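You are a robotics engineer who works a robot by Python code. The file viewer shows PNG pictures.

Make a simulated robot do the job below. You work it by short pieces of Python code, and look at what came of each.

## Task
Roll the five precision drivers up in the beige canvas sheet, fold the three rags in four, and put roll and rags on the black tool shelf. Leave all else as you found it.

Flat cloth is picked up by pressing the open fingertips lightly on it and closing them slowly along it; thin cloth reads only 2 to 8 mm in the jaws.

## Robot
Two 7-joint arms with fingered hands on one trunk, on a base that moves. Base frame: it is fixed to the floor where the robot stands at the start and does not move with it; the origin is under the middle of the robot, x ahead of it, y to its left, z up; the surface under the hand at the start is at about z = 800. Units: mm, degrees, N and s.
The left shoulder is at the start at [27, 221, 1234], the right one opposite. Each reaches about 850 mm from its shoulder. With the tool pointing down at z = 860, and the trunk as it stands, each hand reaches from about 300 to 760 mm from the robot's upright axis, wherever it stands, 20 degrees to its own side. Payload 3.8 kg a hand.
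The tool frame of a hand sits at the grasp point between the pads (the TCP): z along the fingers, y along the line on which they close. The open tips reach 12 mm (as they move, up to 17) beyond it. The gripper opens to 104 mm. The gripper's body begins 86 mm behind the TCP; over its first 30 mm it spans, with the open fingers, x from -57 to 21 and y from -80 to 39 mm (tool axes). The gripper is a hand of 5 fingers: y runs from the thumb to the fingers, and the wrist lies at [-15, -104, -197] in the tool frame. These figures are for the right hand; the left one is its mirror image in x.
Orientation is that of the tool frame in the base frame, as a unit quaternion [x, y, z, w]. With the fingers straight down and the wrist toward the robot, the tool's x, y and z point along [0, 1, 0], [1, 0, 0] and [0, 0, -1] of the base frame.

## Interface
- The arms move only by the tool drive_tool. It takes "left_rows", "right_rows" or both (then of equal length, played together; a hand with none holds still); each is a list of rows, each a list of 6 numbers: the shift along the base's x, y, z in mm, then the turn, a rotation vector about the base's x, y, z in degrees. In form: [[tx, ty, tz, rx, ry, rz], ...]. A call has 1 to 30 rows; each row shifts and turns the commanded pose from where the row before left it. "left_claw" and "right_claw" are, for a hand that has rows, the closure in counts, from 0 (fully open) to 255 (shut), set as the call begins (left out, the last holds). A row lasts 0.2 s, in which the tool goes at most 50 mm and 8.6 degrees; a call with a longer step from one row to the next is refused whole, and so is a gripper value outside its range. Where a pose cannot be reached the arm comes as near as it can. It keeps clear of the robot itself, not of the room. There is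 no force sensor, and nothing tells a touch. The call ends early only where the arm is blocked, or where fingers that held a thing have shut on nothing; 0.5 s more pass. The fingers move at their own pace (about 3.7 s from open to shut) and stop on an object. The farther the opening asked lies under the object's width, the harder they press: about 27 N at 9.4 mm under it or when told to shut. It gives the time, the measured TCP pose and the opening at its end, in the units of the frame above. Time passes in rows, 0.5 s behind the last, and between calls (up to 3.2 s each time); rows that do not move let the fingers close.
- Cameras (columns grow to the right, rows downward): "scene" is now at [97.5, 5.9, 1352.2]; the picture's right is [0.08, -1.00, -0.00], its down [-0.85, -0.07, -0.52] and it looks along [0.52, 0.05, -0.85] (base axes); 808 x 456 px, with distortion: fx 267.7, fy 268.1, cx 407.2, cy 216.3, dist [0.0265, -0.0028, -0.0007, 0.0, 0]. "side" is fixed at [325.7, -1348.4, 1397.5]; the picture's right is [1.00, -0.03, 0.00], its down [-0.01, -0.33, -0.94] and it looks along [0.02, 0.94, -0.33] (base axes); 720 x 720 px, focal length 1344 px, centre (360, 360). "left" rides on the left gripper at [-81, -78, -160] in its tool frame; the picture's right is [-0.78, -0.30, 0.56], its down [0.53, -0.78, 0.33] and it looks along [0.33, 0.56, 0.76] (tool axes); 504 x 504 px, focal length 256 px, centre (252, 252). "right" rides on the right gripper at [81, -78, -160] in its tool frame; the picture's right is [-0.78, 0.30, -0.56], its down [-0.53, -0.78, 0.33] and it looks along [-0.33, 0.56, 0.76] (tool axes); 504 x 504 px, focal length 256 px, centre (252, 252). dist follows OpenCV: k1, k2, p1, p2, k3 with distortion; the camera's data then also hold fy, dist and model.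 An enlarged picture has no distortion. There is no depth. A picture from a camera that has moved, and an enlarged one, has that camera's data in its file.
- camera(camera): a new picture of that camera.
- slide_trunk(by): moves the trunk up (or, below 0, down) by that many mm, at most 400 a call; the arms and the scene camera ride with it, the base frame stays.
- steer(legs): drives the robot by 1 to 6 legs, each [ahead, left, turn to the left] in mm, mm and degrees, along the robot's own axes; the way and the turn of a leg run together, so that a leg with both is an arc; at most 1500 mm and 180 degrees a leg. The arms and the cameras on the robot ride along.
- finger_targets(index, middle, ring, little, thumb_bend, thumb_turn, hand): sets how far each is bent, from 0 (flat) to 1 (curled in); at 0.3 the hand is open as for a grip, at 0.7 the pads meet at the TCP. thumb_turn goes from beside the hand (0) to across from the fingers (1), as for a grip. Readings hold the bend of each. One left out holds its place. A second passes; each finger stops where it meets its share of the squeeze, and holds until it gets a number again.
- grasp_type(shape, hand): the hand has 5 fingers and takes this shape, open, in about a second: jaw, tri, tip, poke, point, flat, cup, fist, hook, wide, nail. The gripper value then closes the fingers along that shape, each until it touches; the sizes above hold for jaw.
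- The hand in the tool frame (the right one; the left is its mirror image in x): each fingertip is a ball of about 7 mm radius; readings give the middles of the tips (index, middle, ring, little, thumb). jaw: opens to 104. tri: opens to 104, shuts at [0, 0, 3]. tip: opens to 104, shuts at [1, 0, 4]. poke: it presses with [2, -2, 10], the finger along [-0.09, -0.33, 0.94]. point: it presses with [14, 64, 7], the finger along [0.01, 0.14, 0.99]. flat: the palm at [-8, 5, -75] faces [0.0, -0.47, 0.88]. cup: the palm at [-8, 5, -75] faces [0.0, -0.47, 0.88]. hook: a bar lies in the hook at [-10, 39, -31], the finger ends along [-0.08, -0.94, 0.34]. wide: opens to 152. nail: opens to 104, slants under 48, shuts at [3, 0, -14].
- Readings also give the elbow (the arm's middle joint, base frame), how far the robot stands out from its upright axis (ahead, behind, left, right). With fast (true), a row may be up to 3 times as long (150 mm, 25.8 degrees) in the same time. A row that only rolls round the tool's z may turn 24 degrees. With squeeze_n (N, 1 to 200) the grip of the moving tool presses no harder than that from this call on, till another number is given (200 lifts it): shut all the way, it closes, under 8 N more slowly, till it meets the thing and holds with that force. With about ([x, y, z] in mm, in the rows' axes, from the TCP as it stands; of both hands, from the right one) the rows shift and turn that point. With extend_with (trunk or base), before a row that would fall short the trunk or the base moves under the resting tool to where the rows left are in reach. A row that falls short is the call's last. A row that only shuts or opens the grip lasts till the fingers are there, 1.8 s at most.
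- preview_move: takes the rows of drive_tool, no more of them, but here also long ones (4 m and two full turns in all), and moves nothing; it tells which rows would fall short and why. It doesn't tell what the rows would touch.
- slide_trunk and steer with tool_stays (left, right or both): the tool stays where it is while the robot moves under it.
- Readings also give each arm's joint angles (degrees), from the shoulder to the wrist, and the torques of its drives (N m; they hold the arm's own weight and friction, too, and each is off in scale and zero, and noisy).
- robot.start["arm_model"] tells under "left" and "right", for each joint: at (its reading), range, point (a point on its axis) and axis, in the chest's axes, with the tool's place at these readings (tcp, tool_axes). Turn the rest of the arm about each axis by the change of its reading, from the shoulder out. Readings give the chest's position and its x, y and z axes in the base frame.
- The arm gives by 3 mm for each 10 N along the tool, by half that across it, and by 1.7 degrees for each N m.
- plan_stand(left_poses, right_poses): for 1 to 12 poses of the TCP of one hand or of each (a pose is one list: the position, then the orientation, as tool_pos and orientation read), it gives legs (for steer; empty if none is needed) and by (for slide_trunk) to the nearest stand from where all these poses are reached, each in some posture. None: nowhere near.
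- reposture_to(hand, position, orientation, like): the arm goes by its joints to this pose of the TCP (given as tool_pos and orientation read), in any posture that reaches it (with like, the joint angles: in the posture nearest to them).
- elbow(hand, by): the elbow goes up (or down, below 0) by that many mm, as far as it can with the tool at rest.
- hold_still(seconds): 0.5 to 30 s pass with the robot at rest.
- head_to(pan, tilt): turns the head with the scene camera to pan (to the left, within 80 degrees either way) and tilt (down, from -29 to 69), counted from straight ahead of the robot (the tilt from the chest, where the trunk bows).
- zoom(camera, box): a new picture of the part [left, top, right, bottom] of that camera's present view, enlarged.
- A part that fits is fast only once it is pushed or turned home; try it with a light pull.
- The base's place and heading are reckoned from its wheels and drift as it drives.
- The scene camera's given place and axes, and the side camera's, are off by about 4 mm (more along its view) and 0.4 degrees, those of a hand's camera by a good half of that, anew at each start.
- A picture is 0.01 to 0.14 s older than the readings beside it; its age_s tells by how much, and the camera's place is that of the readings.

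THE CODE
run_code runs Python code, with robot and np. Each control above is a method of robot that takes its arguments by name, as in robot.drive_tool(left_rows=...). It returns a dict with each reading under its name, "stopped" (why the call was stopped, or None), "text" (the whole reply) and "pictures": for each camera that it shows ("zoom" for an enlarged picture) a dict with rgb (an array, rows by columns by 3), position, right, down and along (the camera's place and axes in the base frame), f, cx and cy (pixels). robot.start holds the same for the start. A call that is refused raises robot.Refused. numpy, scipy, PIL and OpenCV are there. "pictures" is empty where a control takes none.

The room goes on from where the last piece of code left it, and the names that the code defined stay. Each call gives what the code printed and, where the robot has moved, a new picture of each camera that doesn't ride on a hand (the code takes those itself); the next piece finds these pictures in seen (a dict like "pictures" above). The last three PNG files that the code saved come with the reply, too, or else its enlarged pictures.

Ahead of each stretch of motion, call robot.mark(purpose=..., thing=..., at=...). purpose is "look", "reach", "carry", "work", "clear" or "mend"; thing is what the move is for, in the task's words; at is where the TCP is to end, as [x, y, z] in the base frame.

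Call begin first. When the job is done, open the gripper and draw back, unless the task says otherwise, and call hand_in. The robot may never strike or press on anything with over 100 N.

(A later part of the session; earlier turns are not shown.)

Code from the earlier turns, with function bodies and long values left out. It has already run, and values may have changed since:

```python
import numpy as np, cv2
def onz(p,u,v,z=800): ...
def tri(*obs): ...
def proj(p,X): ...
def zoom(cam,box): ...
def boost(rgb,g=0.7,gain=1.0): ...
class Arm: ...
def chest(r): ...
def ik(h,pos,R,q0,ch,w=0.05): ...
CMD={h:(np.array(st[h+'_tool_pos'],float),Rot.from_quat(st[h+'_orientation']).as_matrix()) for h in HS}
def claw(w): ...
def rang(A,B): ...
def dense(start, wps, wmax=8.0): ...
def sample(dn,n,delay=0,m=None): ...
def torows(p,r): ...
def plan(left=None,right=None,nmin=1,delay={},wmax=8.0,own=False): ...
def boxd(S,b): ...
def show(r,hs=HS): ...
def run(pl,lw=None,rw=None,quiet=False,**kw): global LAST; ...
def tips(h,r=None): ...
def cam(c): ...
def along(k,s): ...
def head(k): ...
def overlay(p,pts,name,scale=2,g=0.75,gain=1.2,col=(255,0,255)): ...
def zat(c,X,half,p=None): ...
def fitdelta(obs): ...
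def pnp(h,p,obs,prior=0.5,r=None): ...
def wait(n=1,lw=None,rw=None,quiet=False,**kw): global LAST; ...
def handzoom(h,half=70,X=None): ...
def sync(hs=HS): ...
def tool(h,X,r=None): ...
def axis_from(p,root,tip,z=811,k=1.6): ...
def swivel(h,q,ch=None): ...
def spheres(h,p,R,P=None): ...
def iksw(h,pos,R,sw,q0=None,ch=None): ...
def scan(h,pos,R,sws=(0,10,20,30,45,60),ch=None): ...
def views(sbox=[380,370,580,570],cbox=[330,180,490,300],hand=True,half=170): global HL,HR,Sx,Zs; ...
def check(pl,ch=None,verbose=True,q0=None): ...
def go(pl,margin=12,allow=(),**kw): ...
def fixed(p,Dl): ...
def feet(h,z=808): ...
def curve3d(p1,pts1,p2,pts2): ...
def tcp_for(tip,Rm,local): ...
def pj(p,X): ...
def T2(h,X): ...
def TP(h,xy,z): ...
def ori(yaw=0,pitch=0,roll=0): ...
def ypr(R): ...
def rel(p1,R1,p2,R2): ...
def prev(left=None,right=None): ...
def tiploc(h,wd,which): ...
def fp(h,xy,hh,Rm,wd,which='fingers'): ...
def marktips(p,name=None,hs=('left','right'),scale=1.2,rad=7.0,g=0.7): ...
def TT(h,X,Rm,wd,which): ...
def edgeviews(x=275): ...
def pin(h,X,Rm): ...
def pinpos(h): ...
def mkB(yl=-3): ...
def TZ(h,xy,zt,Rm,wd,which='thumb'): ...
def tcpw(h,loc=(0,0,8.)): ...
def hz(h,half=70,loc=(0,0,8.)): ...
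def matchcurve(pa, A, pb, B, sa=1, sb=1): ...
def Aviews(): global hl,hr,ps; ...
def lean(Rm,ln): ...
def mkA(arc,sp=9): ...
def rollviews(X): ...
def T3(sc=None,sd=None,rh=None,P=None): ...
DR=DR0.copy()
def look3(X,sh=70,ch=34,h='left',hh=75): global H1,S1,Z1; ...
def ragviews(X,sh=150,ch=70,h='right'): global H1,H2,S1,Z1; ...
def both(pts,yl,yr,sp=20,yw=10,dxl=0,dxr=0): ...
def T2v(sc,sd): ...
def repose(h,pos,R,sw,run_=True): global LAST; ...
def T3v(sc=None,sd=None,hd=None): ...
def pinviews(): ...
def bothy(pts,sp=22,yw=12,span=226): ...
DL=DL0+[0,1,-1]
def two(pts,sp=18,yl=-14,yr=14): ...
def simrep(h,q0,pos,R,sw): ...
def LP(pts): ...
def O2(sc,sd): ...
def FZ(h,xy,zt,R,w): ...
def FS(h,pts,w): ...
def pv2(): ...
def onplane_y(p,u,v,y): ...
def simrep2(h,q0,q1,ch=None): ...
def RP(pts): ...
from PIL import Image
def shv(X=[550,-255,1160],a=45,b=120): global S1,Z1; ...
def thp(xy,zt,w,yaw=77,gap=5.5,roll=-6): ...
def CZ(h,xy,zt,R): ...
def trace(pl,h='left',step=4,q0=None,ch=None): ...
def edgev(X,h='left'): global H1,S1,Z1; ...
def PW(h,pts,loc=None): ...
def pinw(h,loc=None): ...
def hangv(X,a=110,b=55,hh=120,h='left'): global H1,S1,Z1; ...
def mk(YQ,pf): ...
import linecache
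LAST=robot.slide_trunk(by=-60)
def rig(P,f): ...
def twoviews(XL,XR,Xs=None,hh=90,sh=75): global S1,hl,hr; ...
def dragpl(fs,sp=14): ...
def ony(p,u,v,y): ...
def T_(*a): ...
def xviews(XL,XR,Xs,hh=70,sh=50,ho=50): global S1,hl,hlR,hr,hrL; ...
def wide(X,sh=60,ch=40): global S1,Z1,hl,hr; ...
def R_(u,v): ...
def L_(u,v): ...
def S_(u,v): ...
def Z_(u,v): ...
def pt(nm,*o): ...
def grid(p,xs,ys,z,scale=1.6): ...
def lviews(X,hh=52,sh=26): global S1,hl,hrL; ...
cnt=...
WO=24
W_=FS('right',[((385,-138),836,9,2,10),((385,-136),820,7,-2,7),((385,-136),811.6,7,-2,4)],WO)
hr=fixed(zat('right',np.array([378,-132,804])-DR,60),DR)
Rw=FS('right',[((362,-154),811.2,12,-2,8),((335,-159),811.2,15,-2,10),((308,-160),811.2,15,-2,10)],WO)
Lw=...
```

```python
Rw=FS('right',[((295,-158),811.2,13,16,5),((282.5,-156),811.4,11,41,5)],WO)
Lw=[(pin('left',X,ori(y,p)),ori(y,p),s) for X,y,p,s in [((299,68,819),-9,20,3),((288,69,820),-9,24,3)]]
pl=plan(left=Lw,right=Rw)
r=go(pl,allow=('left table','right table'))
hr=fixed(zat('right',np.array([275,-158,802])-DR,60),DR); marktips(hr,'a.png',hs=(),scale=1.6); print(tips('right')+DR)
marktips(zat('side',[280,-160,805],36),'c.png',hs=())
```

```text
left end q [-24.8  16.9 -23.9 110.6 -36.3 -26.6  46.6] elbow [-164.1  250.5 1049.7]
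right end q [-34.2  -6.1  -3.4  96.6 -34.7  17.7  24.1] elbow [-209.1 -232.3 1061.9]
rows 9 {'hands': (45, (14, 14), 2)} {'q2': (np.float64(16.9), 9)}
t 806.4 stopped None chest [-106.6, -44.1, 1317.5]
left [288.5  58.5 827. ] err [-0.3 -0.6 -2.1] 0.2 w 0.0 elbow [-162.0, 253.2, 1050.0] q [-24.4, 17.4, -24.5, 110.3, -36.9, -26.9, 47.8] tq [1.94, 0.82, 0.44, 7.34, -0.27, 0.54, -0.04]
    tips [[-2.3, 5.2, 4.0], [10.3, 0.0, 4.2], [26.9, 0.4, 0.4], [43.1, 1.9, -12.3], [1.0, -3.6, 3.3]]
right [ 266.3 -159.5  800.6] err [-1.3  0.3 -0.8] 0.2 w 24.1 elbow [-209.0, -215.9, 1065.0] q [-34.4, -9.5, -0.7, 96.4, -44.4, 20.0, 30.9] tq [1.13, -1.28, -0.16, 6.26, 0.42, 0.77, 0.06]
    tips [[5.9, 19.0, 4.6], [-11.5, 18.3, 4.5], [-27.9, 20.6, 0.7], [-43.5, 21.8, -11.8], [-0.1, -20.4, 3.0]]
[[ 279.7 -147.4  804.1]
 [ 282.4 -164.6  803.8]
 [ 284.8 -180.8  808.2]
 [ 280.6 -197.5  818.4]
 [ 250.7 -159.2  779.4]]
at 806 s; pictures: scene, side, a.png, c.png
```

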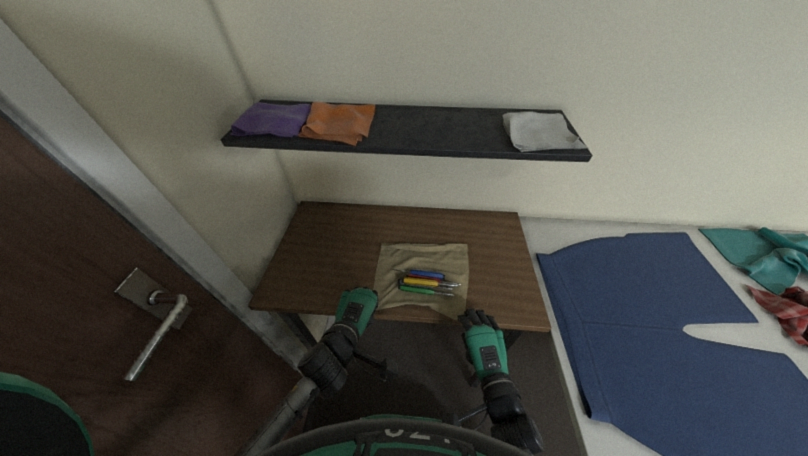

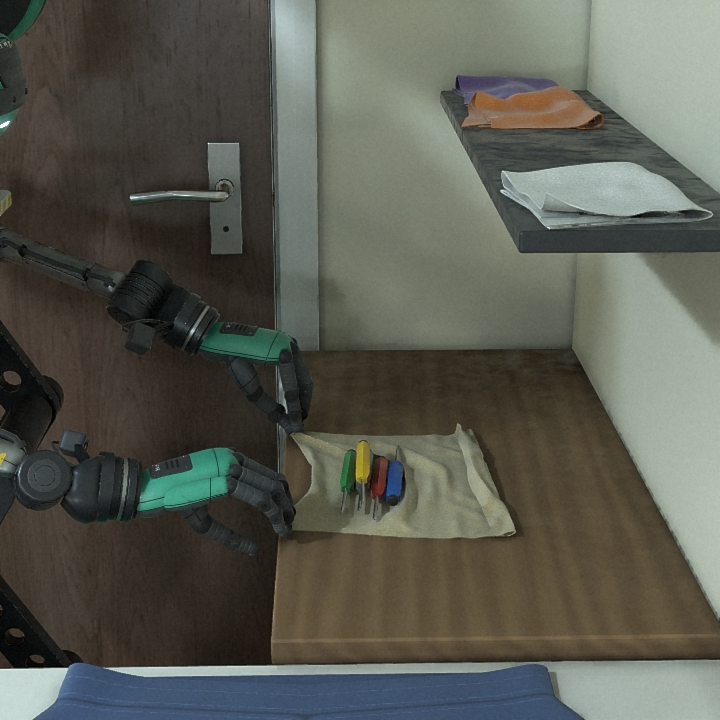

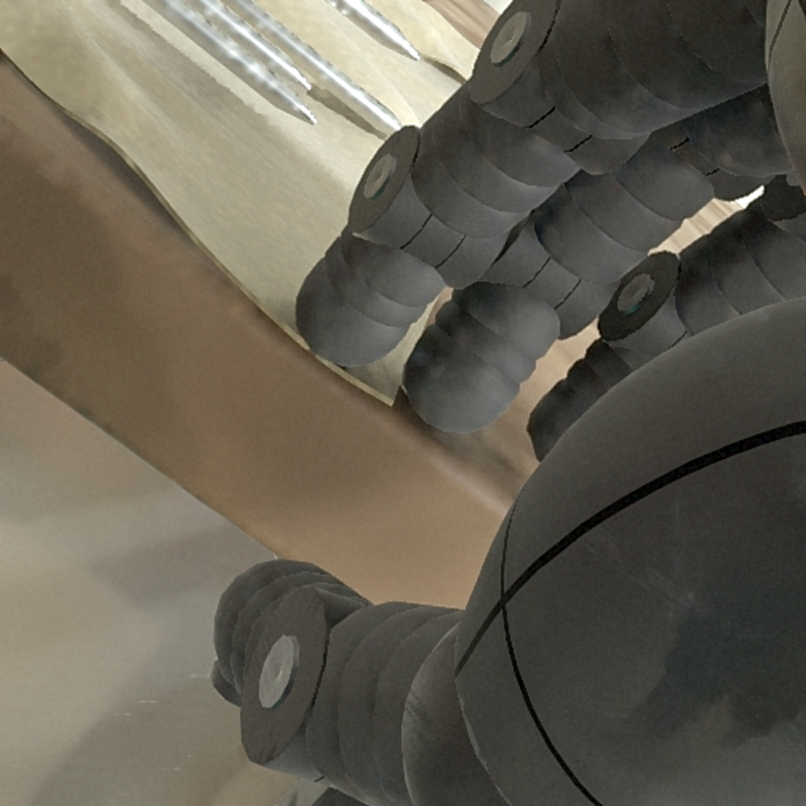

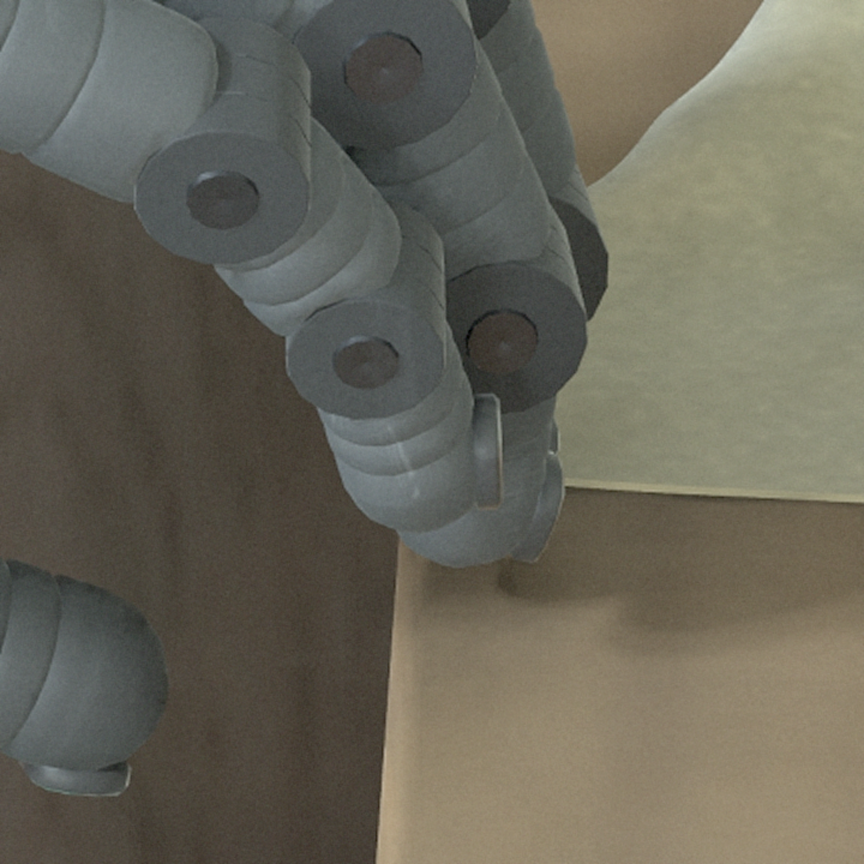

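```python
WO=40
robot.mark(purpose='mend',thing='beige canvas sheet',at=[float(x) for x in FZ('right',(281,-150),807.5,ori(13,39),WO)])
Rw=FS('right',[((291,-150),817,13,39,5),((302,-145),815,13,38,5),((303,-144),807.8,13,38,3.5)],WO)
r=go(plan(right=Rw),rw=WO,allow=('right table','right limit'))
hr=fixed(zat('right',np.array([290,-150,802])-DR,70),DR); marktips(hr,'a.png',hs=(),scale=1.6); print(tips('right')+DR)
marktips(zat('side',[290,-155,805],36),'c.png',hs=())
```

```text
right end q [-30.9  -5.1  -4.7  95.4 -45.3  13.4  34.7] elbow [-194.8 -236.7 1054.4]
rows 7 {} {}
t 808.3 stopped None chest [-107.3, -44.0, 1317.1]
right [ 280.8 -150.   795.9] err [-0.7 -0.   2.1] 0.5 w 41.5 elbow [-195.0, -252.9, 1052.9] q [-30.8, -1.5, -7.5, 95.7, -30.5, 11.9, 23.2] tq [-0.05, -1.05, 0.64, 4.29, 0.13, 0.0, -0.04]
    tips [[5.7, 28.1, 4.1], [-10.8, 28.8, 3.8], [-27.6, 27.7, -0.6], [-43.1, 28.9, -12.1], [-0.1, -27.5, 2.7]]
[[ 300.9 -135.9  804.7]
 [ 305.  -151.9  805.3]
 [ 305.3 -169.1  808. ]
 [ 302.7 -185.7  817.7]
 [ 259.  -151.5  771.2]]
at 808 s; pictures: scene, side, a.png, c.png
```

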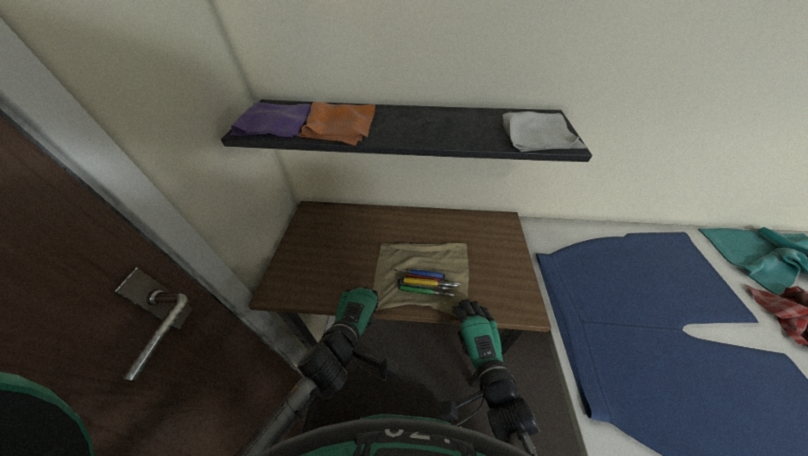

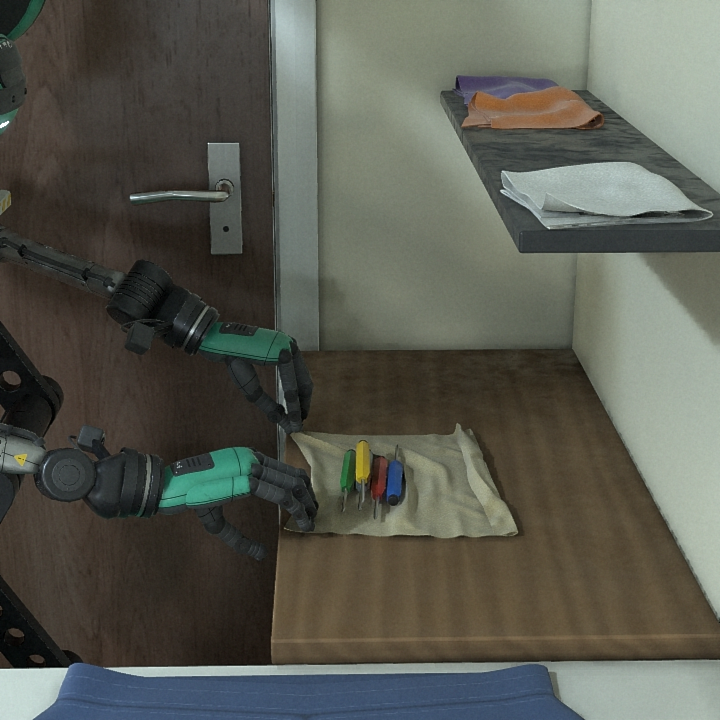

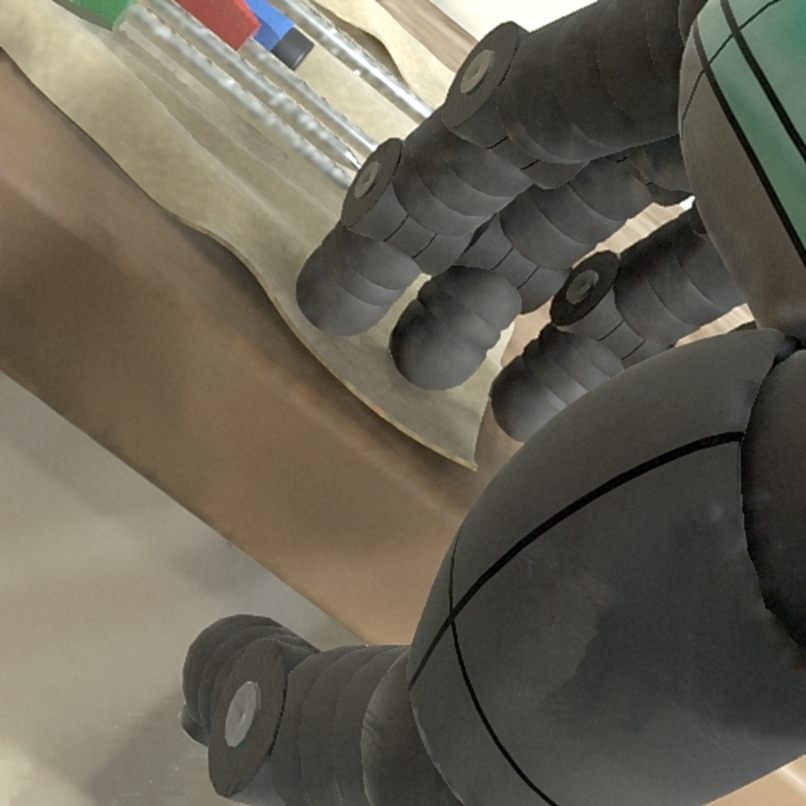

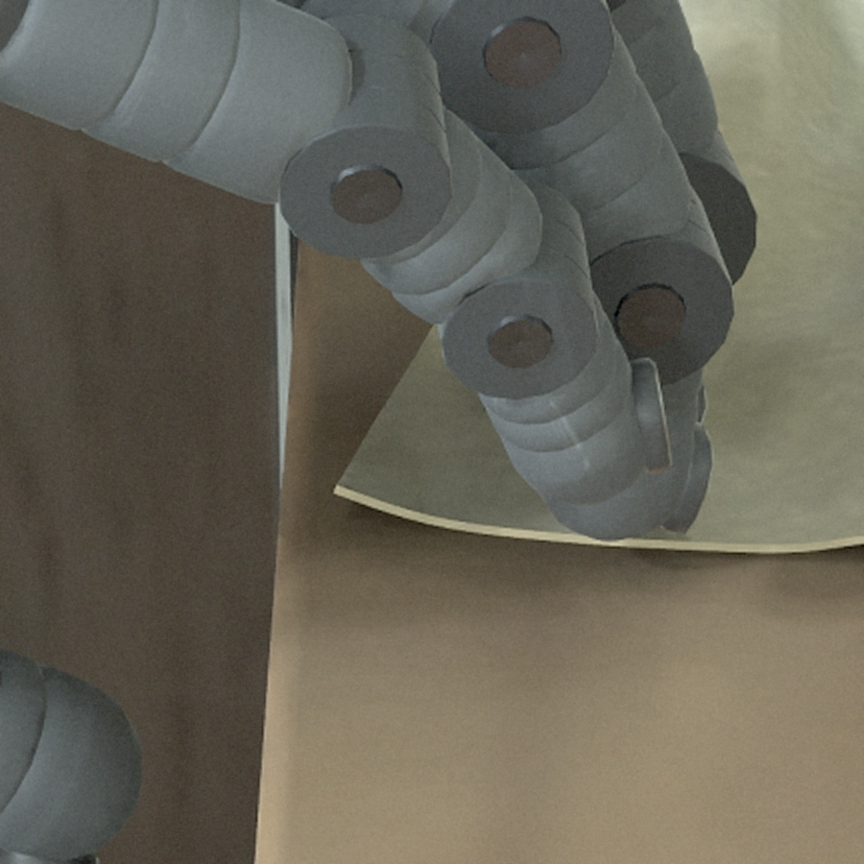

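```python
Rw=FS('right',[((281.5,-153),808.2,12,38,4.5)],WO)
r=go(plan(right=Rw),rw=WO,allow=('right table','right limit'))
hr=fixed(zat('right',np.array([272,-158,798])-DR,70),DR); marktips(hr,'a.png',hs=(),scale=1.6); print(tips('right')+DR)
marktips(zat('side',[275,-160,800],36),'c.png',hs=())
```

```text
right end q [-34.5  -2.4  -6.1  97.6 -30.5  13.3  22.3] elbow [-212.2 -249.5 1061.8]
rows 7 {} {}
t 810.2 stopped None chest [-106.9, -43.5, 1317.1]
right [ 260.7 -156.9  797. ] err [0.8 1.7 2.8] 0.9 w 40.2 elbow [-211.2, -254.0, 1062.2] q [-34.5, -1.4, -6.9, 97.6, -26.2, 13.8, 18.9] tq [-2.2, -0.32, 1.43, 2.75, 0.1, -0.31, -0.02]
    tips [[6.2, 25.8, 4.2], [-10.3, 27.2, 4.3], [-27.6, 27.7, -0.6], [-43.1, 28.9, -12.1], [-0.1, -27.5, 2.7]]
[[ 279.1 -143.   804.4]
 [ 283.7 -158.9  805.2]
 [ 284.8 -176.4  809.3]
 [ 281.9 -192.9  819. ]
 [ 239.  -158.1  772.1]]
at 810 s; pictures: scene, side, a.png, c.png
```

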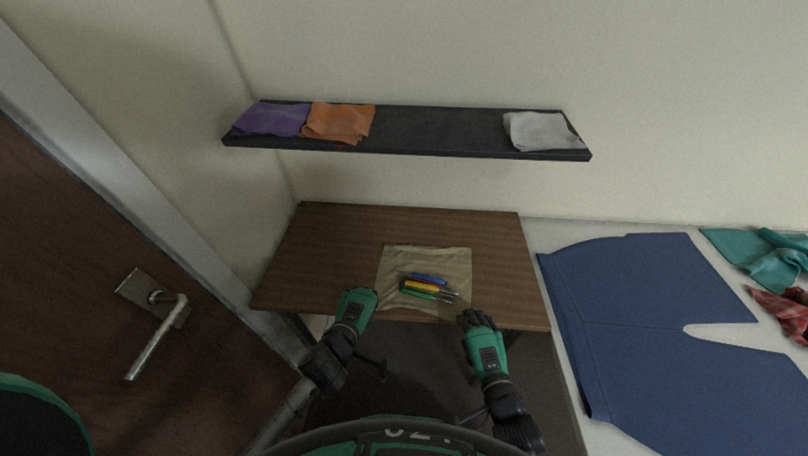

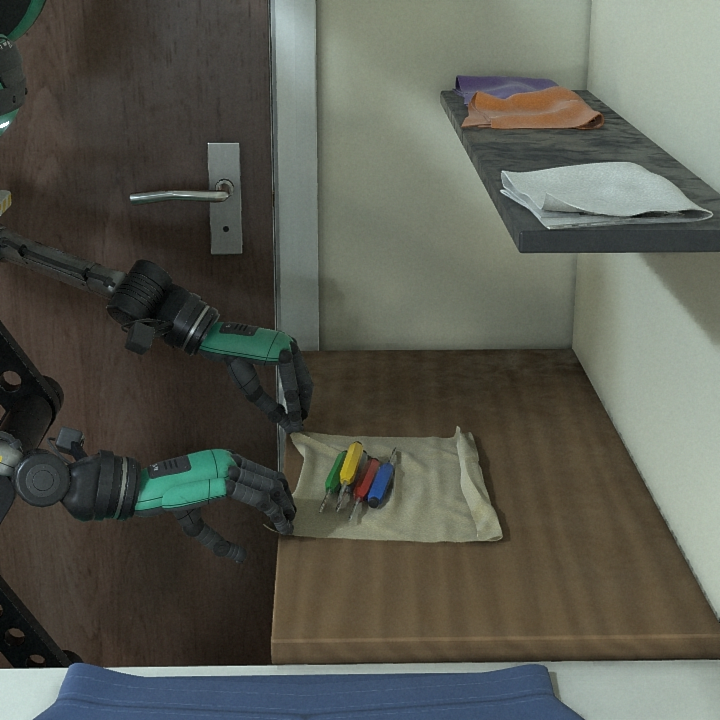

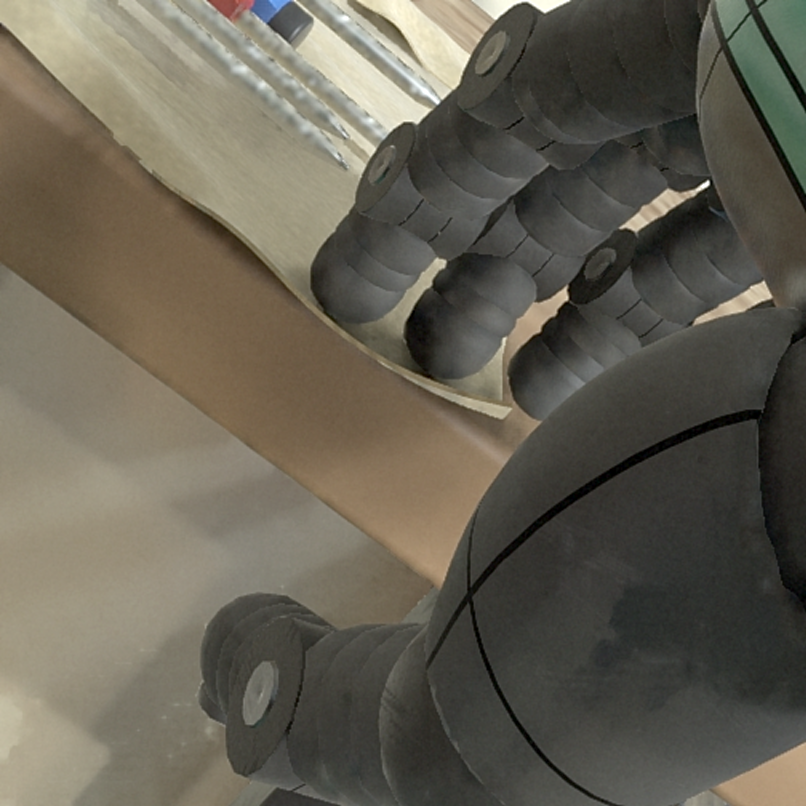

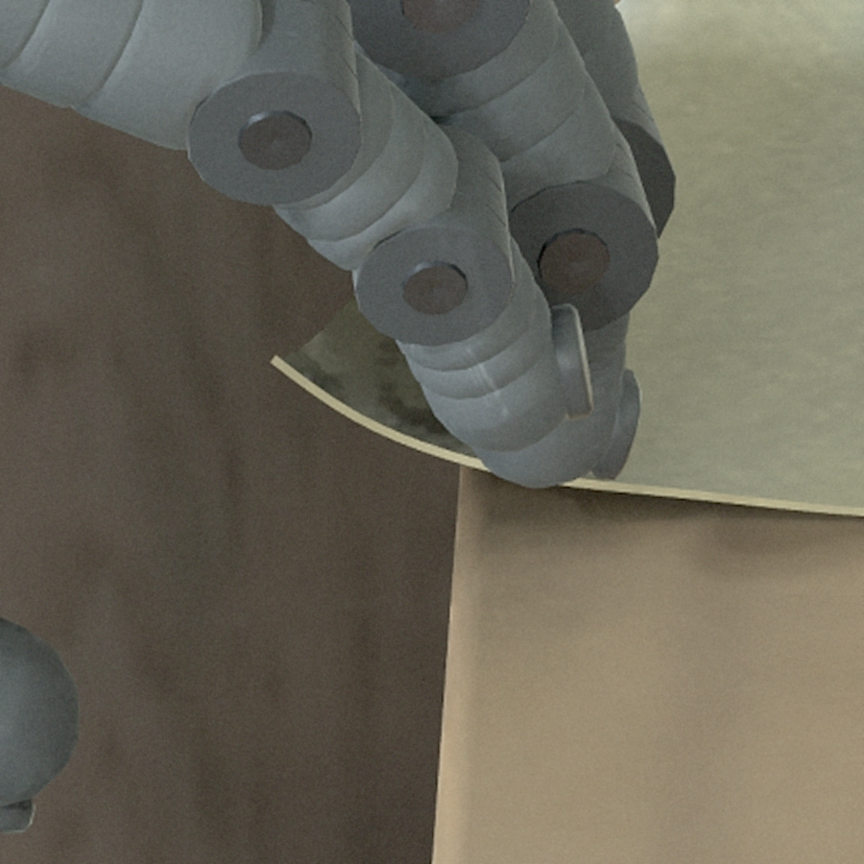

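```python
Rw=[(FZ('right',xy,zt,ori(12,p),w),ori(12,p),2.9) for xy,zt,p,w in [((281.5,-153.5),808.8,38,26),((281,-154),809.2,37,13),((280,-154.5),809.8,36,0)]]
r=go(plan(right=Rw),rw=0,squeeze_n=15,allow=('right table','right limit'))
if LAST['right_grip_width']>4: wait(1,rw=0,squeeze_n=15)
hr=fixed(zat('right',np.array([274,-158,804])-DR,60),DR); marktips(hr,'a.png',hs=(),scale=1.6); print(tips('right')+DR, pinpos('right'))
marktips(zat('side',[275,-160,803],36),'c.png',hs=())
```

```text
right end q [-33.3   1.1  -9.1 101.4 -25.9   5.7  20.6] elbow [-206.6 -265.4 1058.5]
rows 8 {} {}
t 812.5 stopped None chest [-106.6, -43.9, 1317.1]
right [ 273.4 -156.6  807.6] err [-0.4  0.2 -0.8] 0.4 w 16.1 elbow [-205.8, -266.0, 1059.1] q [-33.3, 1.2, -9.1, 101.2, -25.8, 6.3, 20.7] tq [0.85, -1.46, 0.86, 6.74, 0.21, 1.31, 0.02]
    tips [[5.8, 24.5, 4.5], [-11.4, 26.9, 3.2], [-27.6, 20.9, -0.6], [-42.8, 1.2, -12.1], [-0.1, -5.2, 2.6]]
t 813.3 stopped None chest [-107.1, -43.9, 1317.0]
right [ 272.1 -156.6  808. ] err [-1.7  0.2 -0.4] 0.4 w 5.7 elbow [-206.8, -265.9, 1058.8] q [-33.4, 1.2, -9.1, 101.3, -25.8, 6.3, 20.7] tq [2.48, -1.39, 0.85, 7.69, 0.19, 1.31, -0.02]
    tips [[5.1, 18.5, 3.2], [-11.0, 20.7, 2.3], [-28.4, 17.7, 0.7], [-43.0, 17.8, -12.3], [0.9, 4.1, 1.7]]
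[[ 285.  -145.1  810.9]
 [ 289.6 -160.6  812.8]
 [ 290.  -178.3  812.2]
 [ 285.7 -194.2  822.7]
 [ 273.6 -151.8  803.6]] [ 272.8 -153.5  799.1]
at 813 s; pictures: scene, side, a.png, c.png
```

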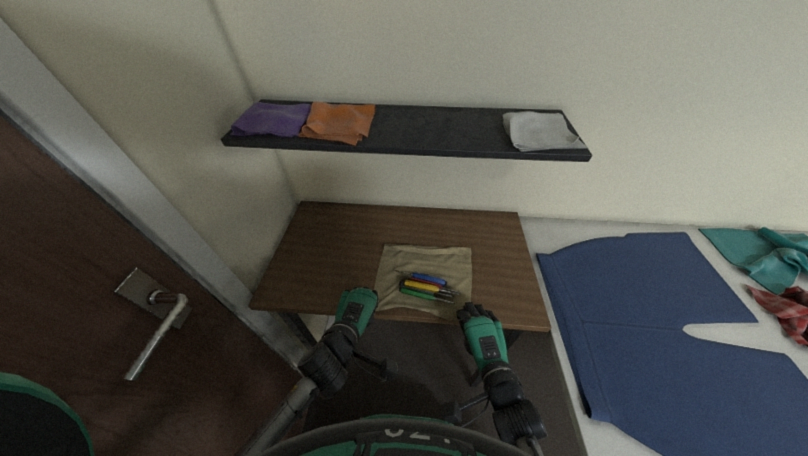

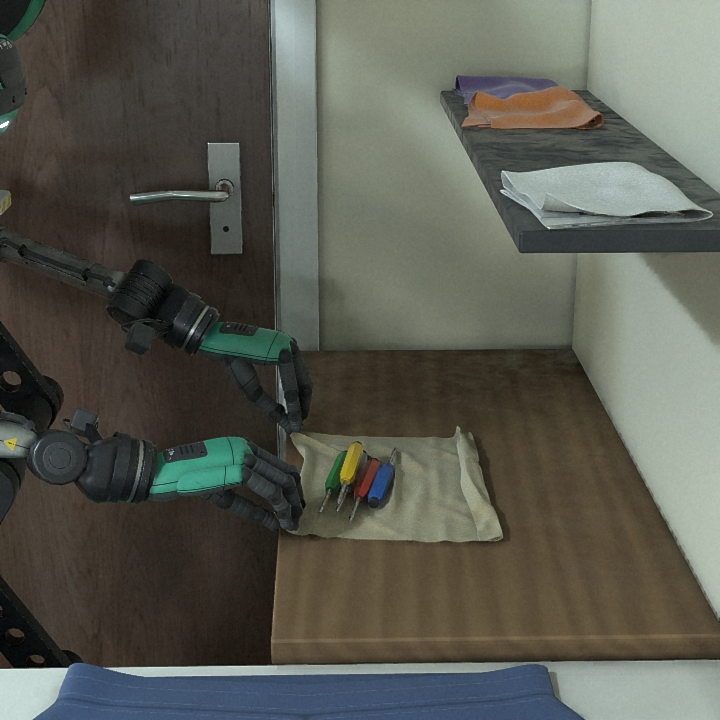

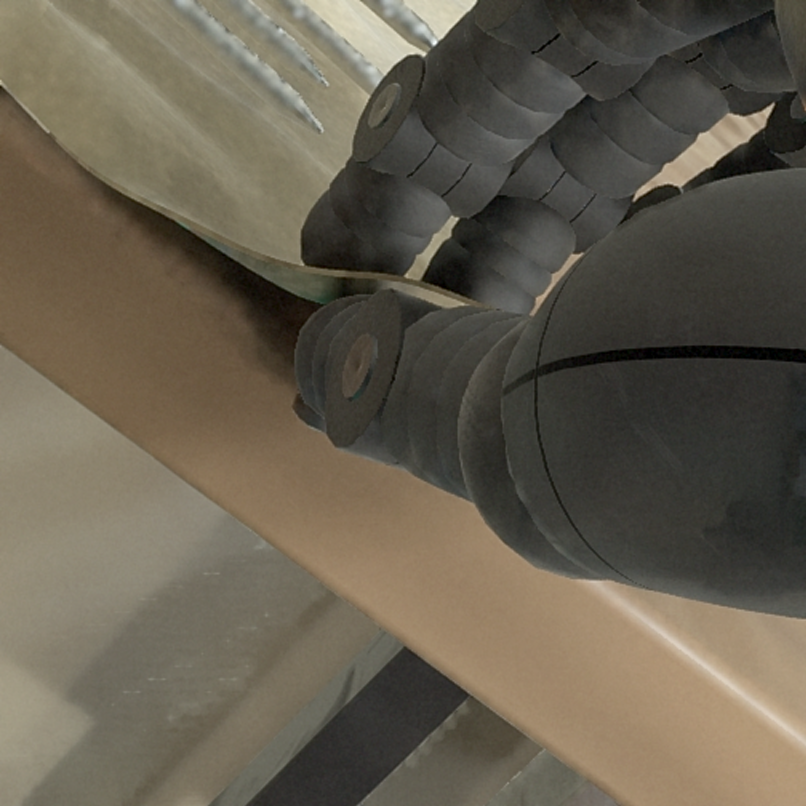

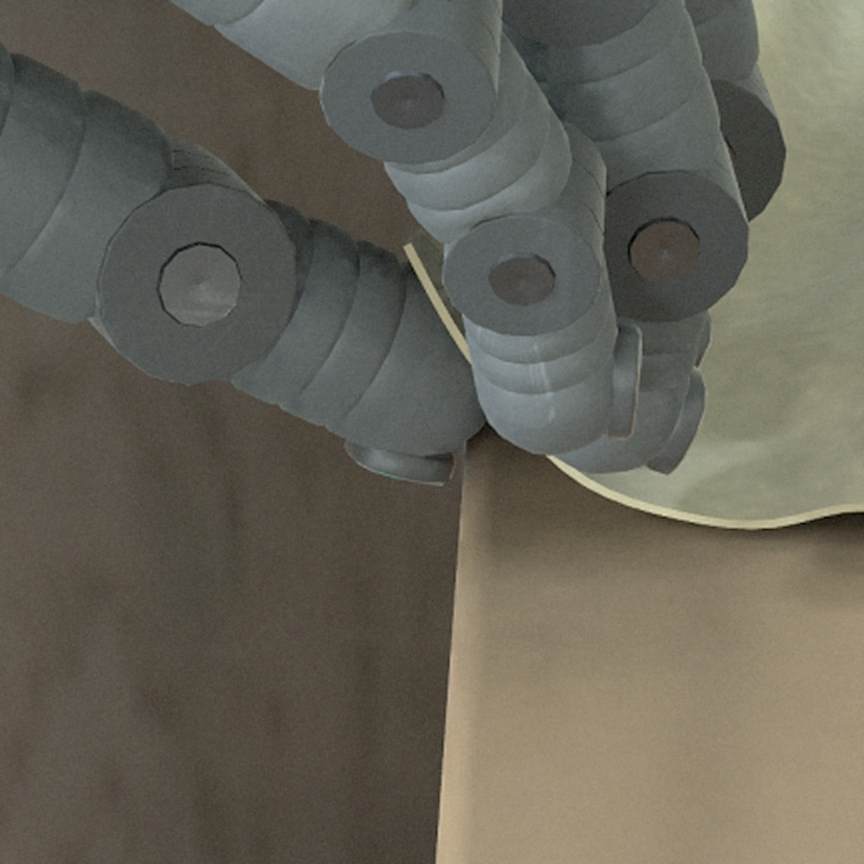

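```python
wait(1,rw=0,squeeze_n=15)
p,R=CMD['right']
r=go(plan(right=[(p+[1,0,9],None,2.5)]),rw=0,squeeze_n=15,allow=('right table','right limit'))
hr=fixed(zat('right',np.array([280,-155,812])-DR,60),DR); marktips(hr,'a.png',hs=(),scale=1.6); print(tips('right')+DR, pinpos('right'))
marktips(zat('side',[280,-160,810],36),'c.png',hs=())
```

```text
t 813.9 stopped None chest [-107.0, -44.0, 1317.0]
right [ 272.1 -156.7  808. ] err [-1.7  0.1 -0.4] 0.4 w 5.0 elbow [-206.8, -265.9, 1058.8] q [-33.5, 1.2, -9.1, 101.3, -25.8, 6.3, 20.7] tq [2.87, -1.26, 0.9, 7.42, 0.22, 1.37, 0.04]
    tips [[6.3, 16.4, 2.7], [-11.0, 18.8, 3.0], [-27.6, 17.0, 0.3], [-42.9, 16.7, -11.7], [0.9, 4.1, 1.7]]
right end q [-33.8   1.8  -9.7 103.5 -25.8   4.1  20.9] elbow [-209.  -269.1 1059.6]
rows 5 {} {}
t 815.4 stopped None chest [-106.6, -44.0, 1317.2]
right [ 273.9 -156.4  816. ] err [-0.9  0.4 -1.4] 0.4 w 3.9 elbow [-209.0, -268.9, 1060.0] q [-33.8, 1.8, -9.6, 103.2, -25.6, 4.8, 21.0] tq [0.92, -1.04, 0.52, 6.69, 0.18, 1.29, 0.05]
    tips [[5.9, 17.4, 4.3], [-10.7, 18.6, 3.4], [-27.6, 15.1, -0.2], [-42.9, 16.7, -11.7], [0.6, 5.5, 0.8]]
[[ 286.4 -144.2  817.3]
 [ 290.3 -160.3  818.7]
 [ 289.1 -177.9  819.4]
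 [ 286.9 -194.   829.6]
 [ 276.1 -151.8  813.1]] [ 273.8 -153.5  808.1]
at 815 s; pictures: scene, side, a.png, c.png
```

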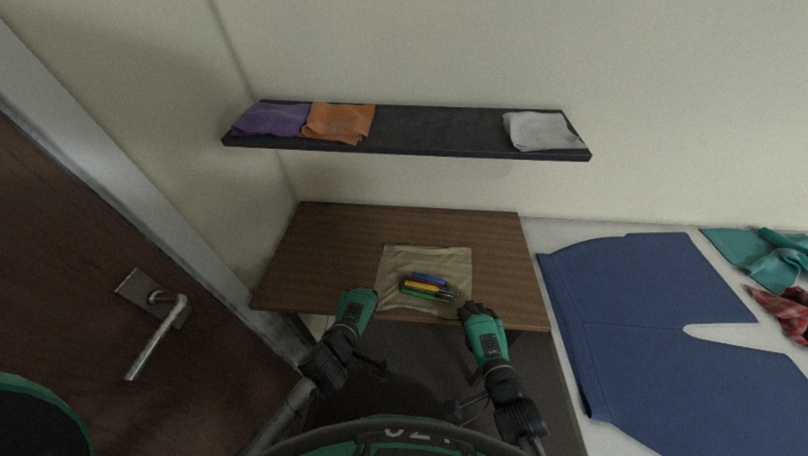

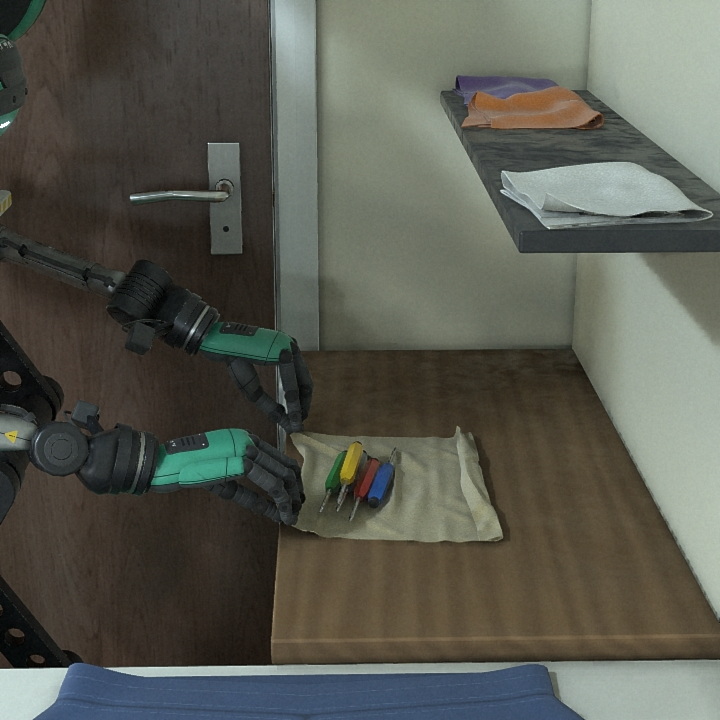

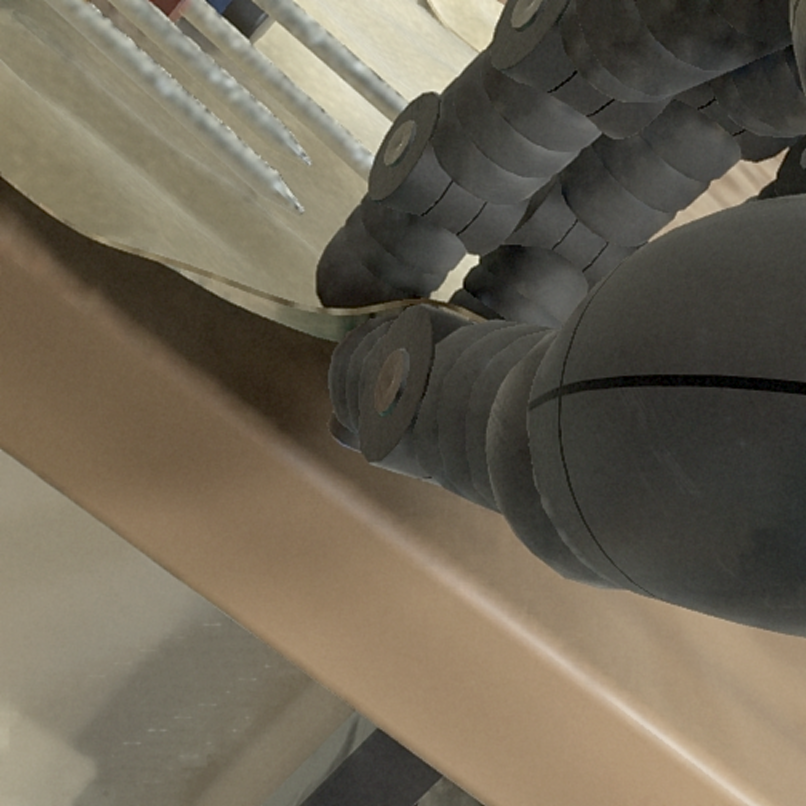

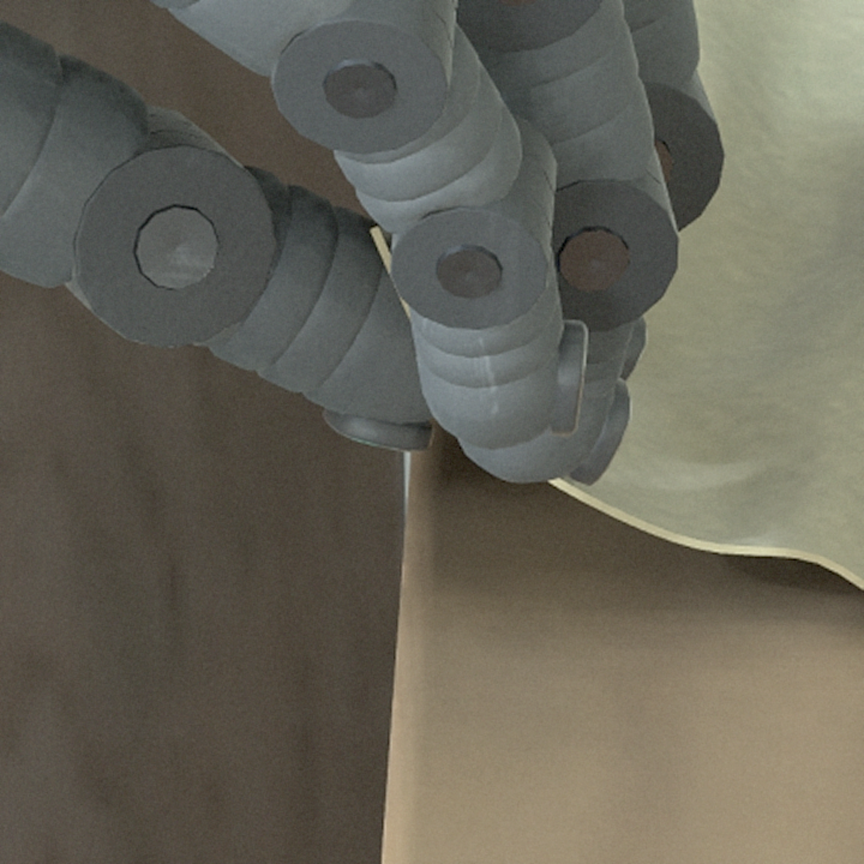

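```python
Z1=zat('scene',[380,-50,808],52); im=grid(Z1,range(280,521,40),range(-170,91,40),803); Image.fromarray(im).save('b.png')
print(pinpos('left'),LAST['left_fingertips'])
```

```text
[288.  69. 820.] [[-2.3, 5.2, 4.0], [10.3, 0.0, 4.2], [26.9, 0.4, 0.4], [43.1, 1.9, -12.3], [1.4, -2.1, 2.9]]
at 815 s; pictures: b.png
```

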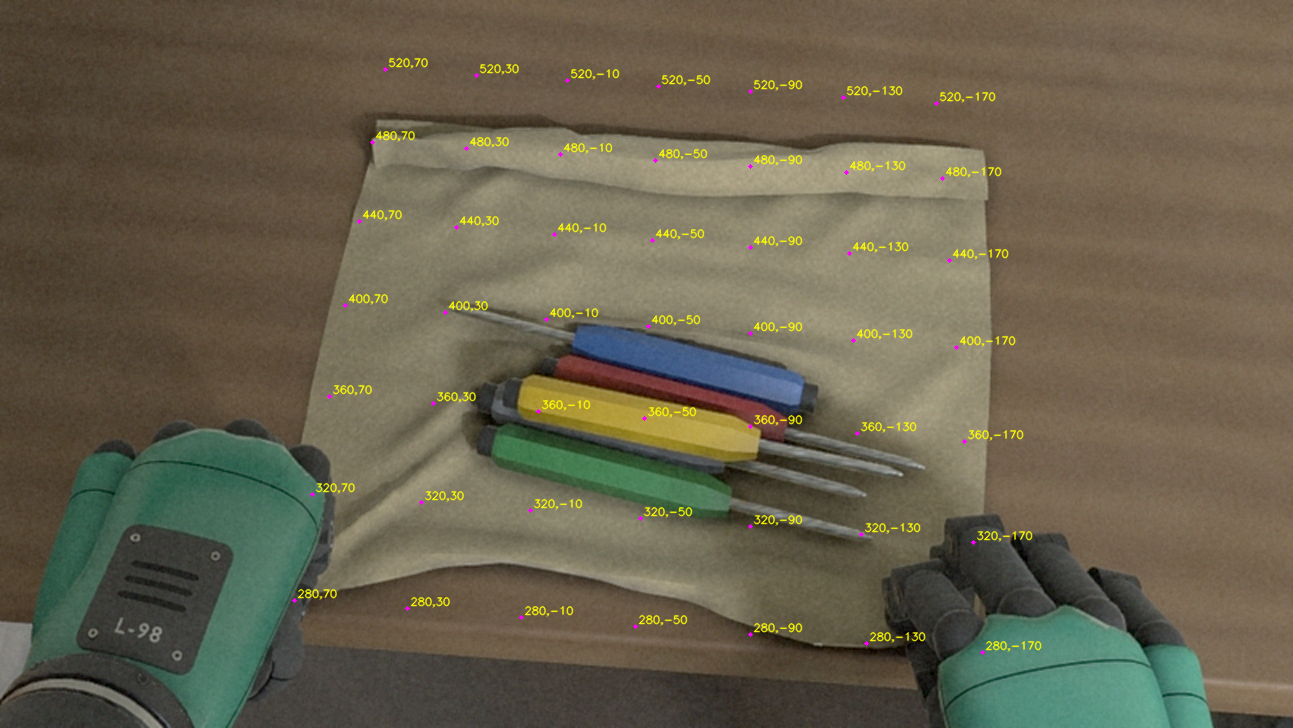

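```python
LOC={'left':np.array([1.,0,3.5]),'right':np.array([0,11.5,3.])}
def pp(h): 
    p_,R_=CMD[h]; return p_+R_@LOC[h]+(DL if h=='left' else DR)
def both(pts,nmin=1):
    L=[];R=[]
    for a,b,pl_,pr_,yl,yr,s in pts:
        Rl=ori(yl,pl_);Rr=ori(yr,pr_)
        L.append((tcp_for(T2('left',a),Rl,LOC['left']),Rl,s));R.append((tcp_for(T2('right',b),Rr,LOC['right']),Rr,s))
    return plan(left=L,right=R,nmin=nmin)
print(pp('left'),pp('right'))
robot.mark(purpose='work',thing='beige canvas sheet: roll it over the drivers',at=[360.,-158.,868.])
pl=both([((301,68,841),(294,-156,838),20,27,-10,12,8),((328,67,857),(318,-158,855),14,17,-11,13,9),((358,67,860),(348,-158,860),8,9,-12,14,9)])
r=go(pl,allow=('left table','right table','right limit'))
wide([360,-48,820],sh=65,ch=50)
```

```text
[288.9  69.9 820.9] [ 283.1 -151.5  816.2]
left end q [  1.3  24.2 -31.5 108.8   0.3 -55.   29.5] elbow [ -38.8  282.7 1044.4]
right end q [ -8.6  19.  -21.2 112.8   2.8 -51.7  15.6] elbow [ -85.6 -350.1 1036.5]
rows 12 {'hands': (49, (14, 14), 12), 'left leftwall': (42, 16, 8)} {'q2': (np.float64(17.6), 0)}
t 818.2 stopped None chest [-106.4, -44.1, 1317.7]
left [358.7  55.8 866.7] err [-0.1 -0.3 -1.8] 0.1 w 0.0 elbow [-37.7, 285.0, 1045.9] q [1.5, 24.7, -32.1, 108.6, 0.1, -54.6, 30.4] tq [6.98, 1.24, 2.97, 6.78, -0.41, 0.73, 0.01]
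    tips [[-2.3, 5.2, 4.0], [10.3, 0.0, 4.2], [26.9, 0.4, 0.4], [43.1, 1.9, -12.3], [1.1, -2.7, 3.5]]
right [ 338.1 -163.6  865.2] err [-0.9  0.3 -1.5] 0.3 w 3.4 elbow [-83.9, -357.2, 1039.0] q [-8.3, 20.5, -22.3, 112.7, 2.8, -51.1, 17.2] tq [7.35, 0.35, 3.83, 7.83, -0.08, 0.94, 0.03]
    tips [[5.9, 17.4, 4.3], [-10.7, 18.6, 3.4], [-27.0, 12.5, 0.1], [-42.8, 15.8, -11.4], [0.6, 5.5, 0.8]]
at 818 s; pictures: scene, side, a.png, b.png, c.png
```

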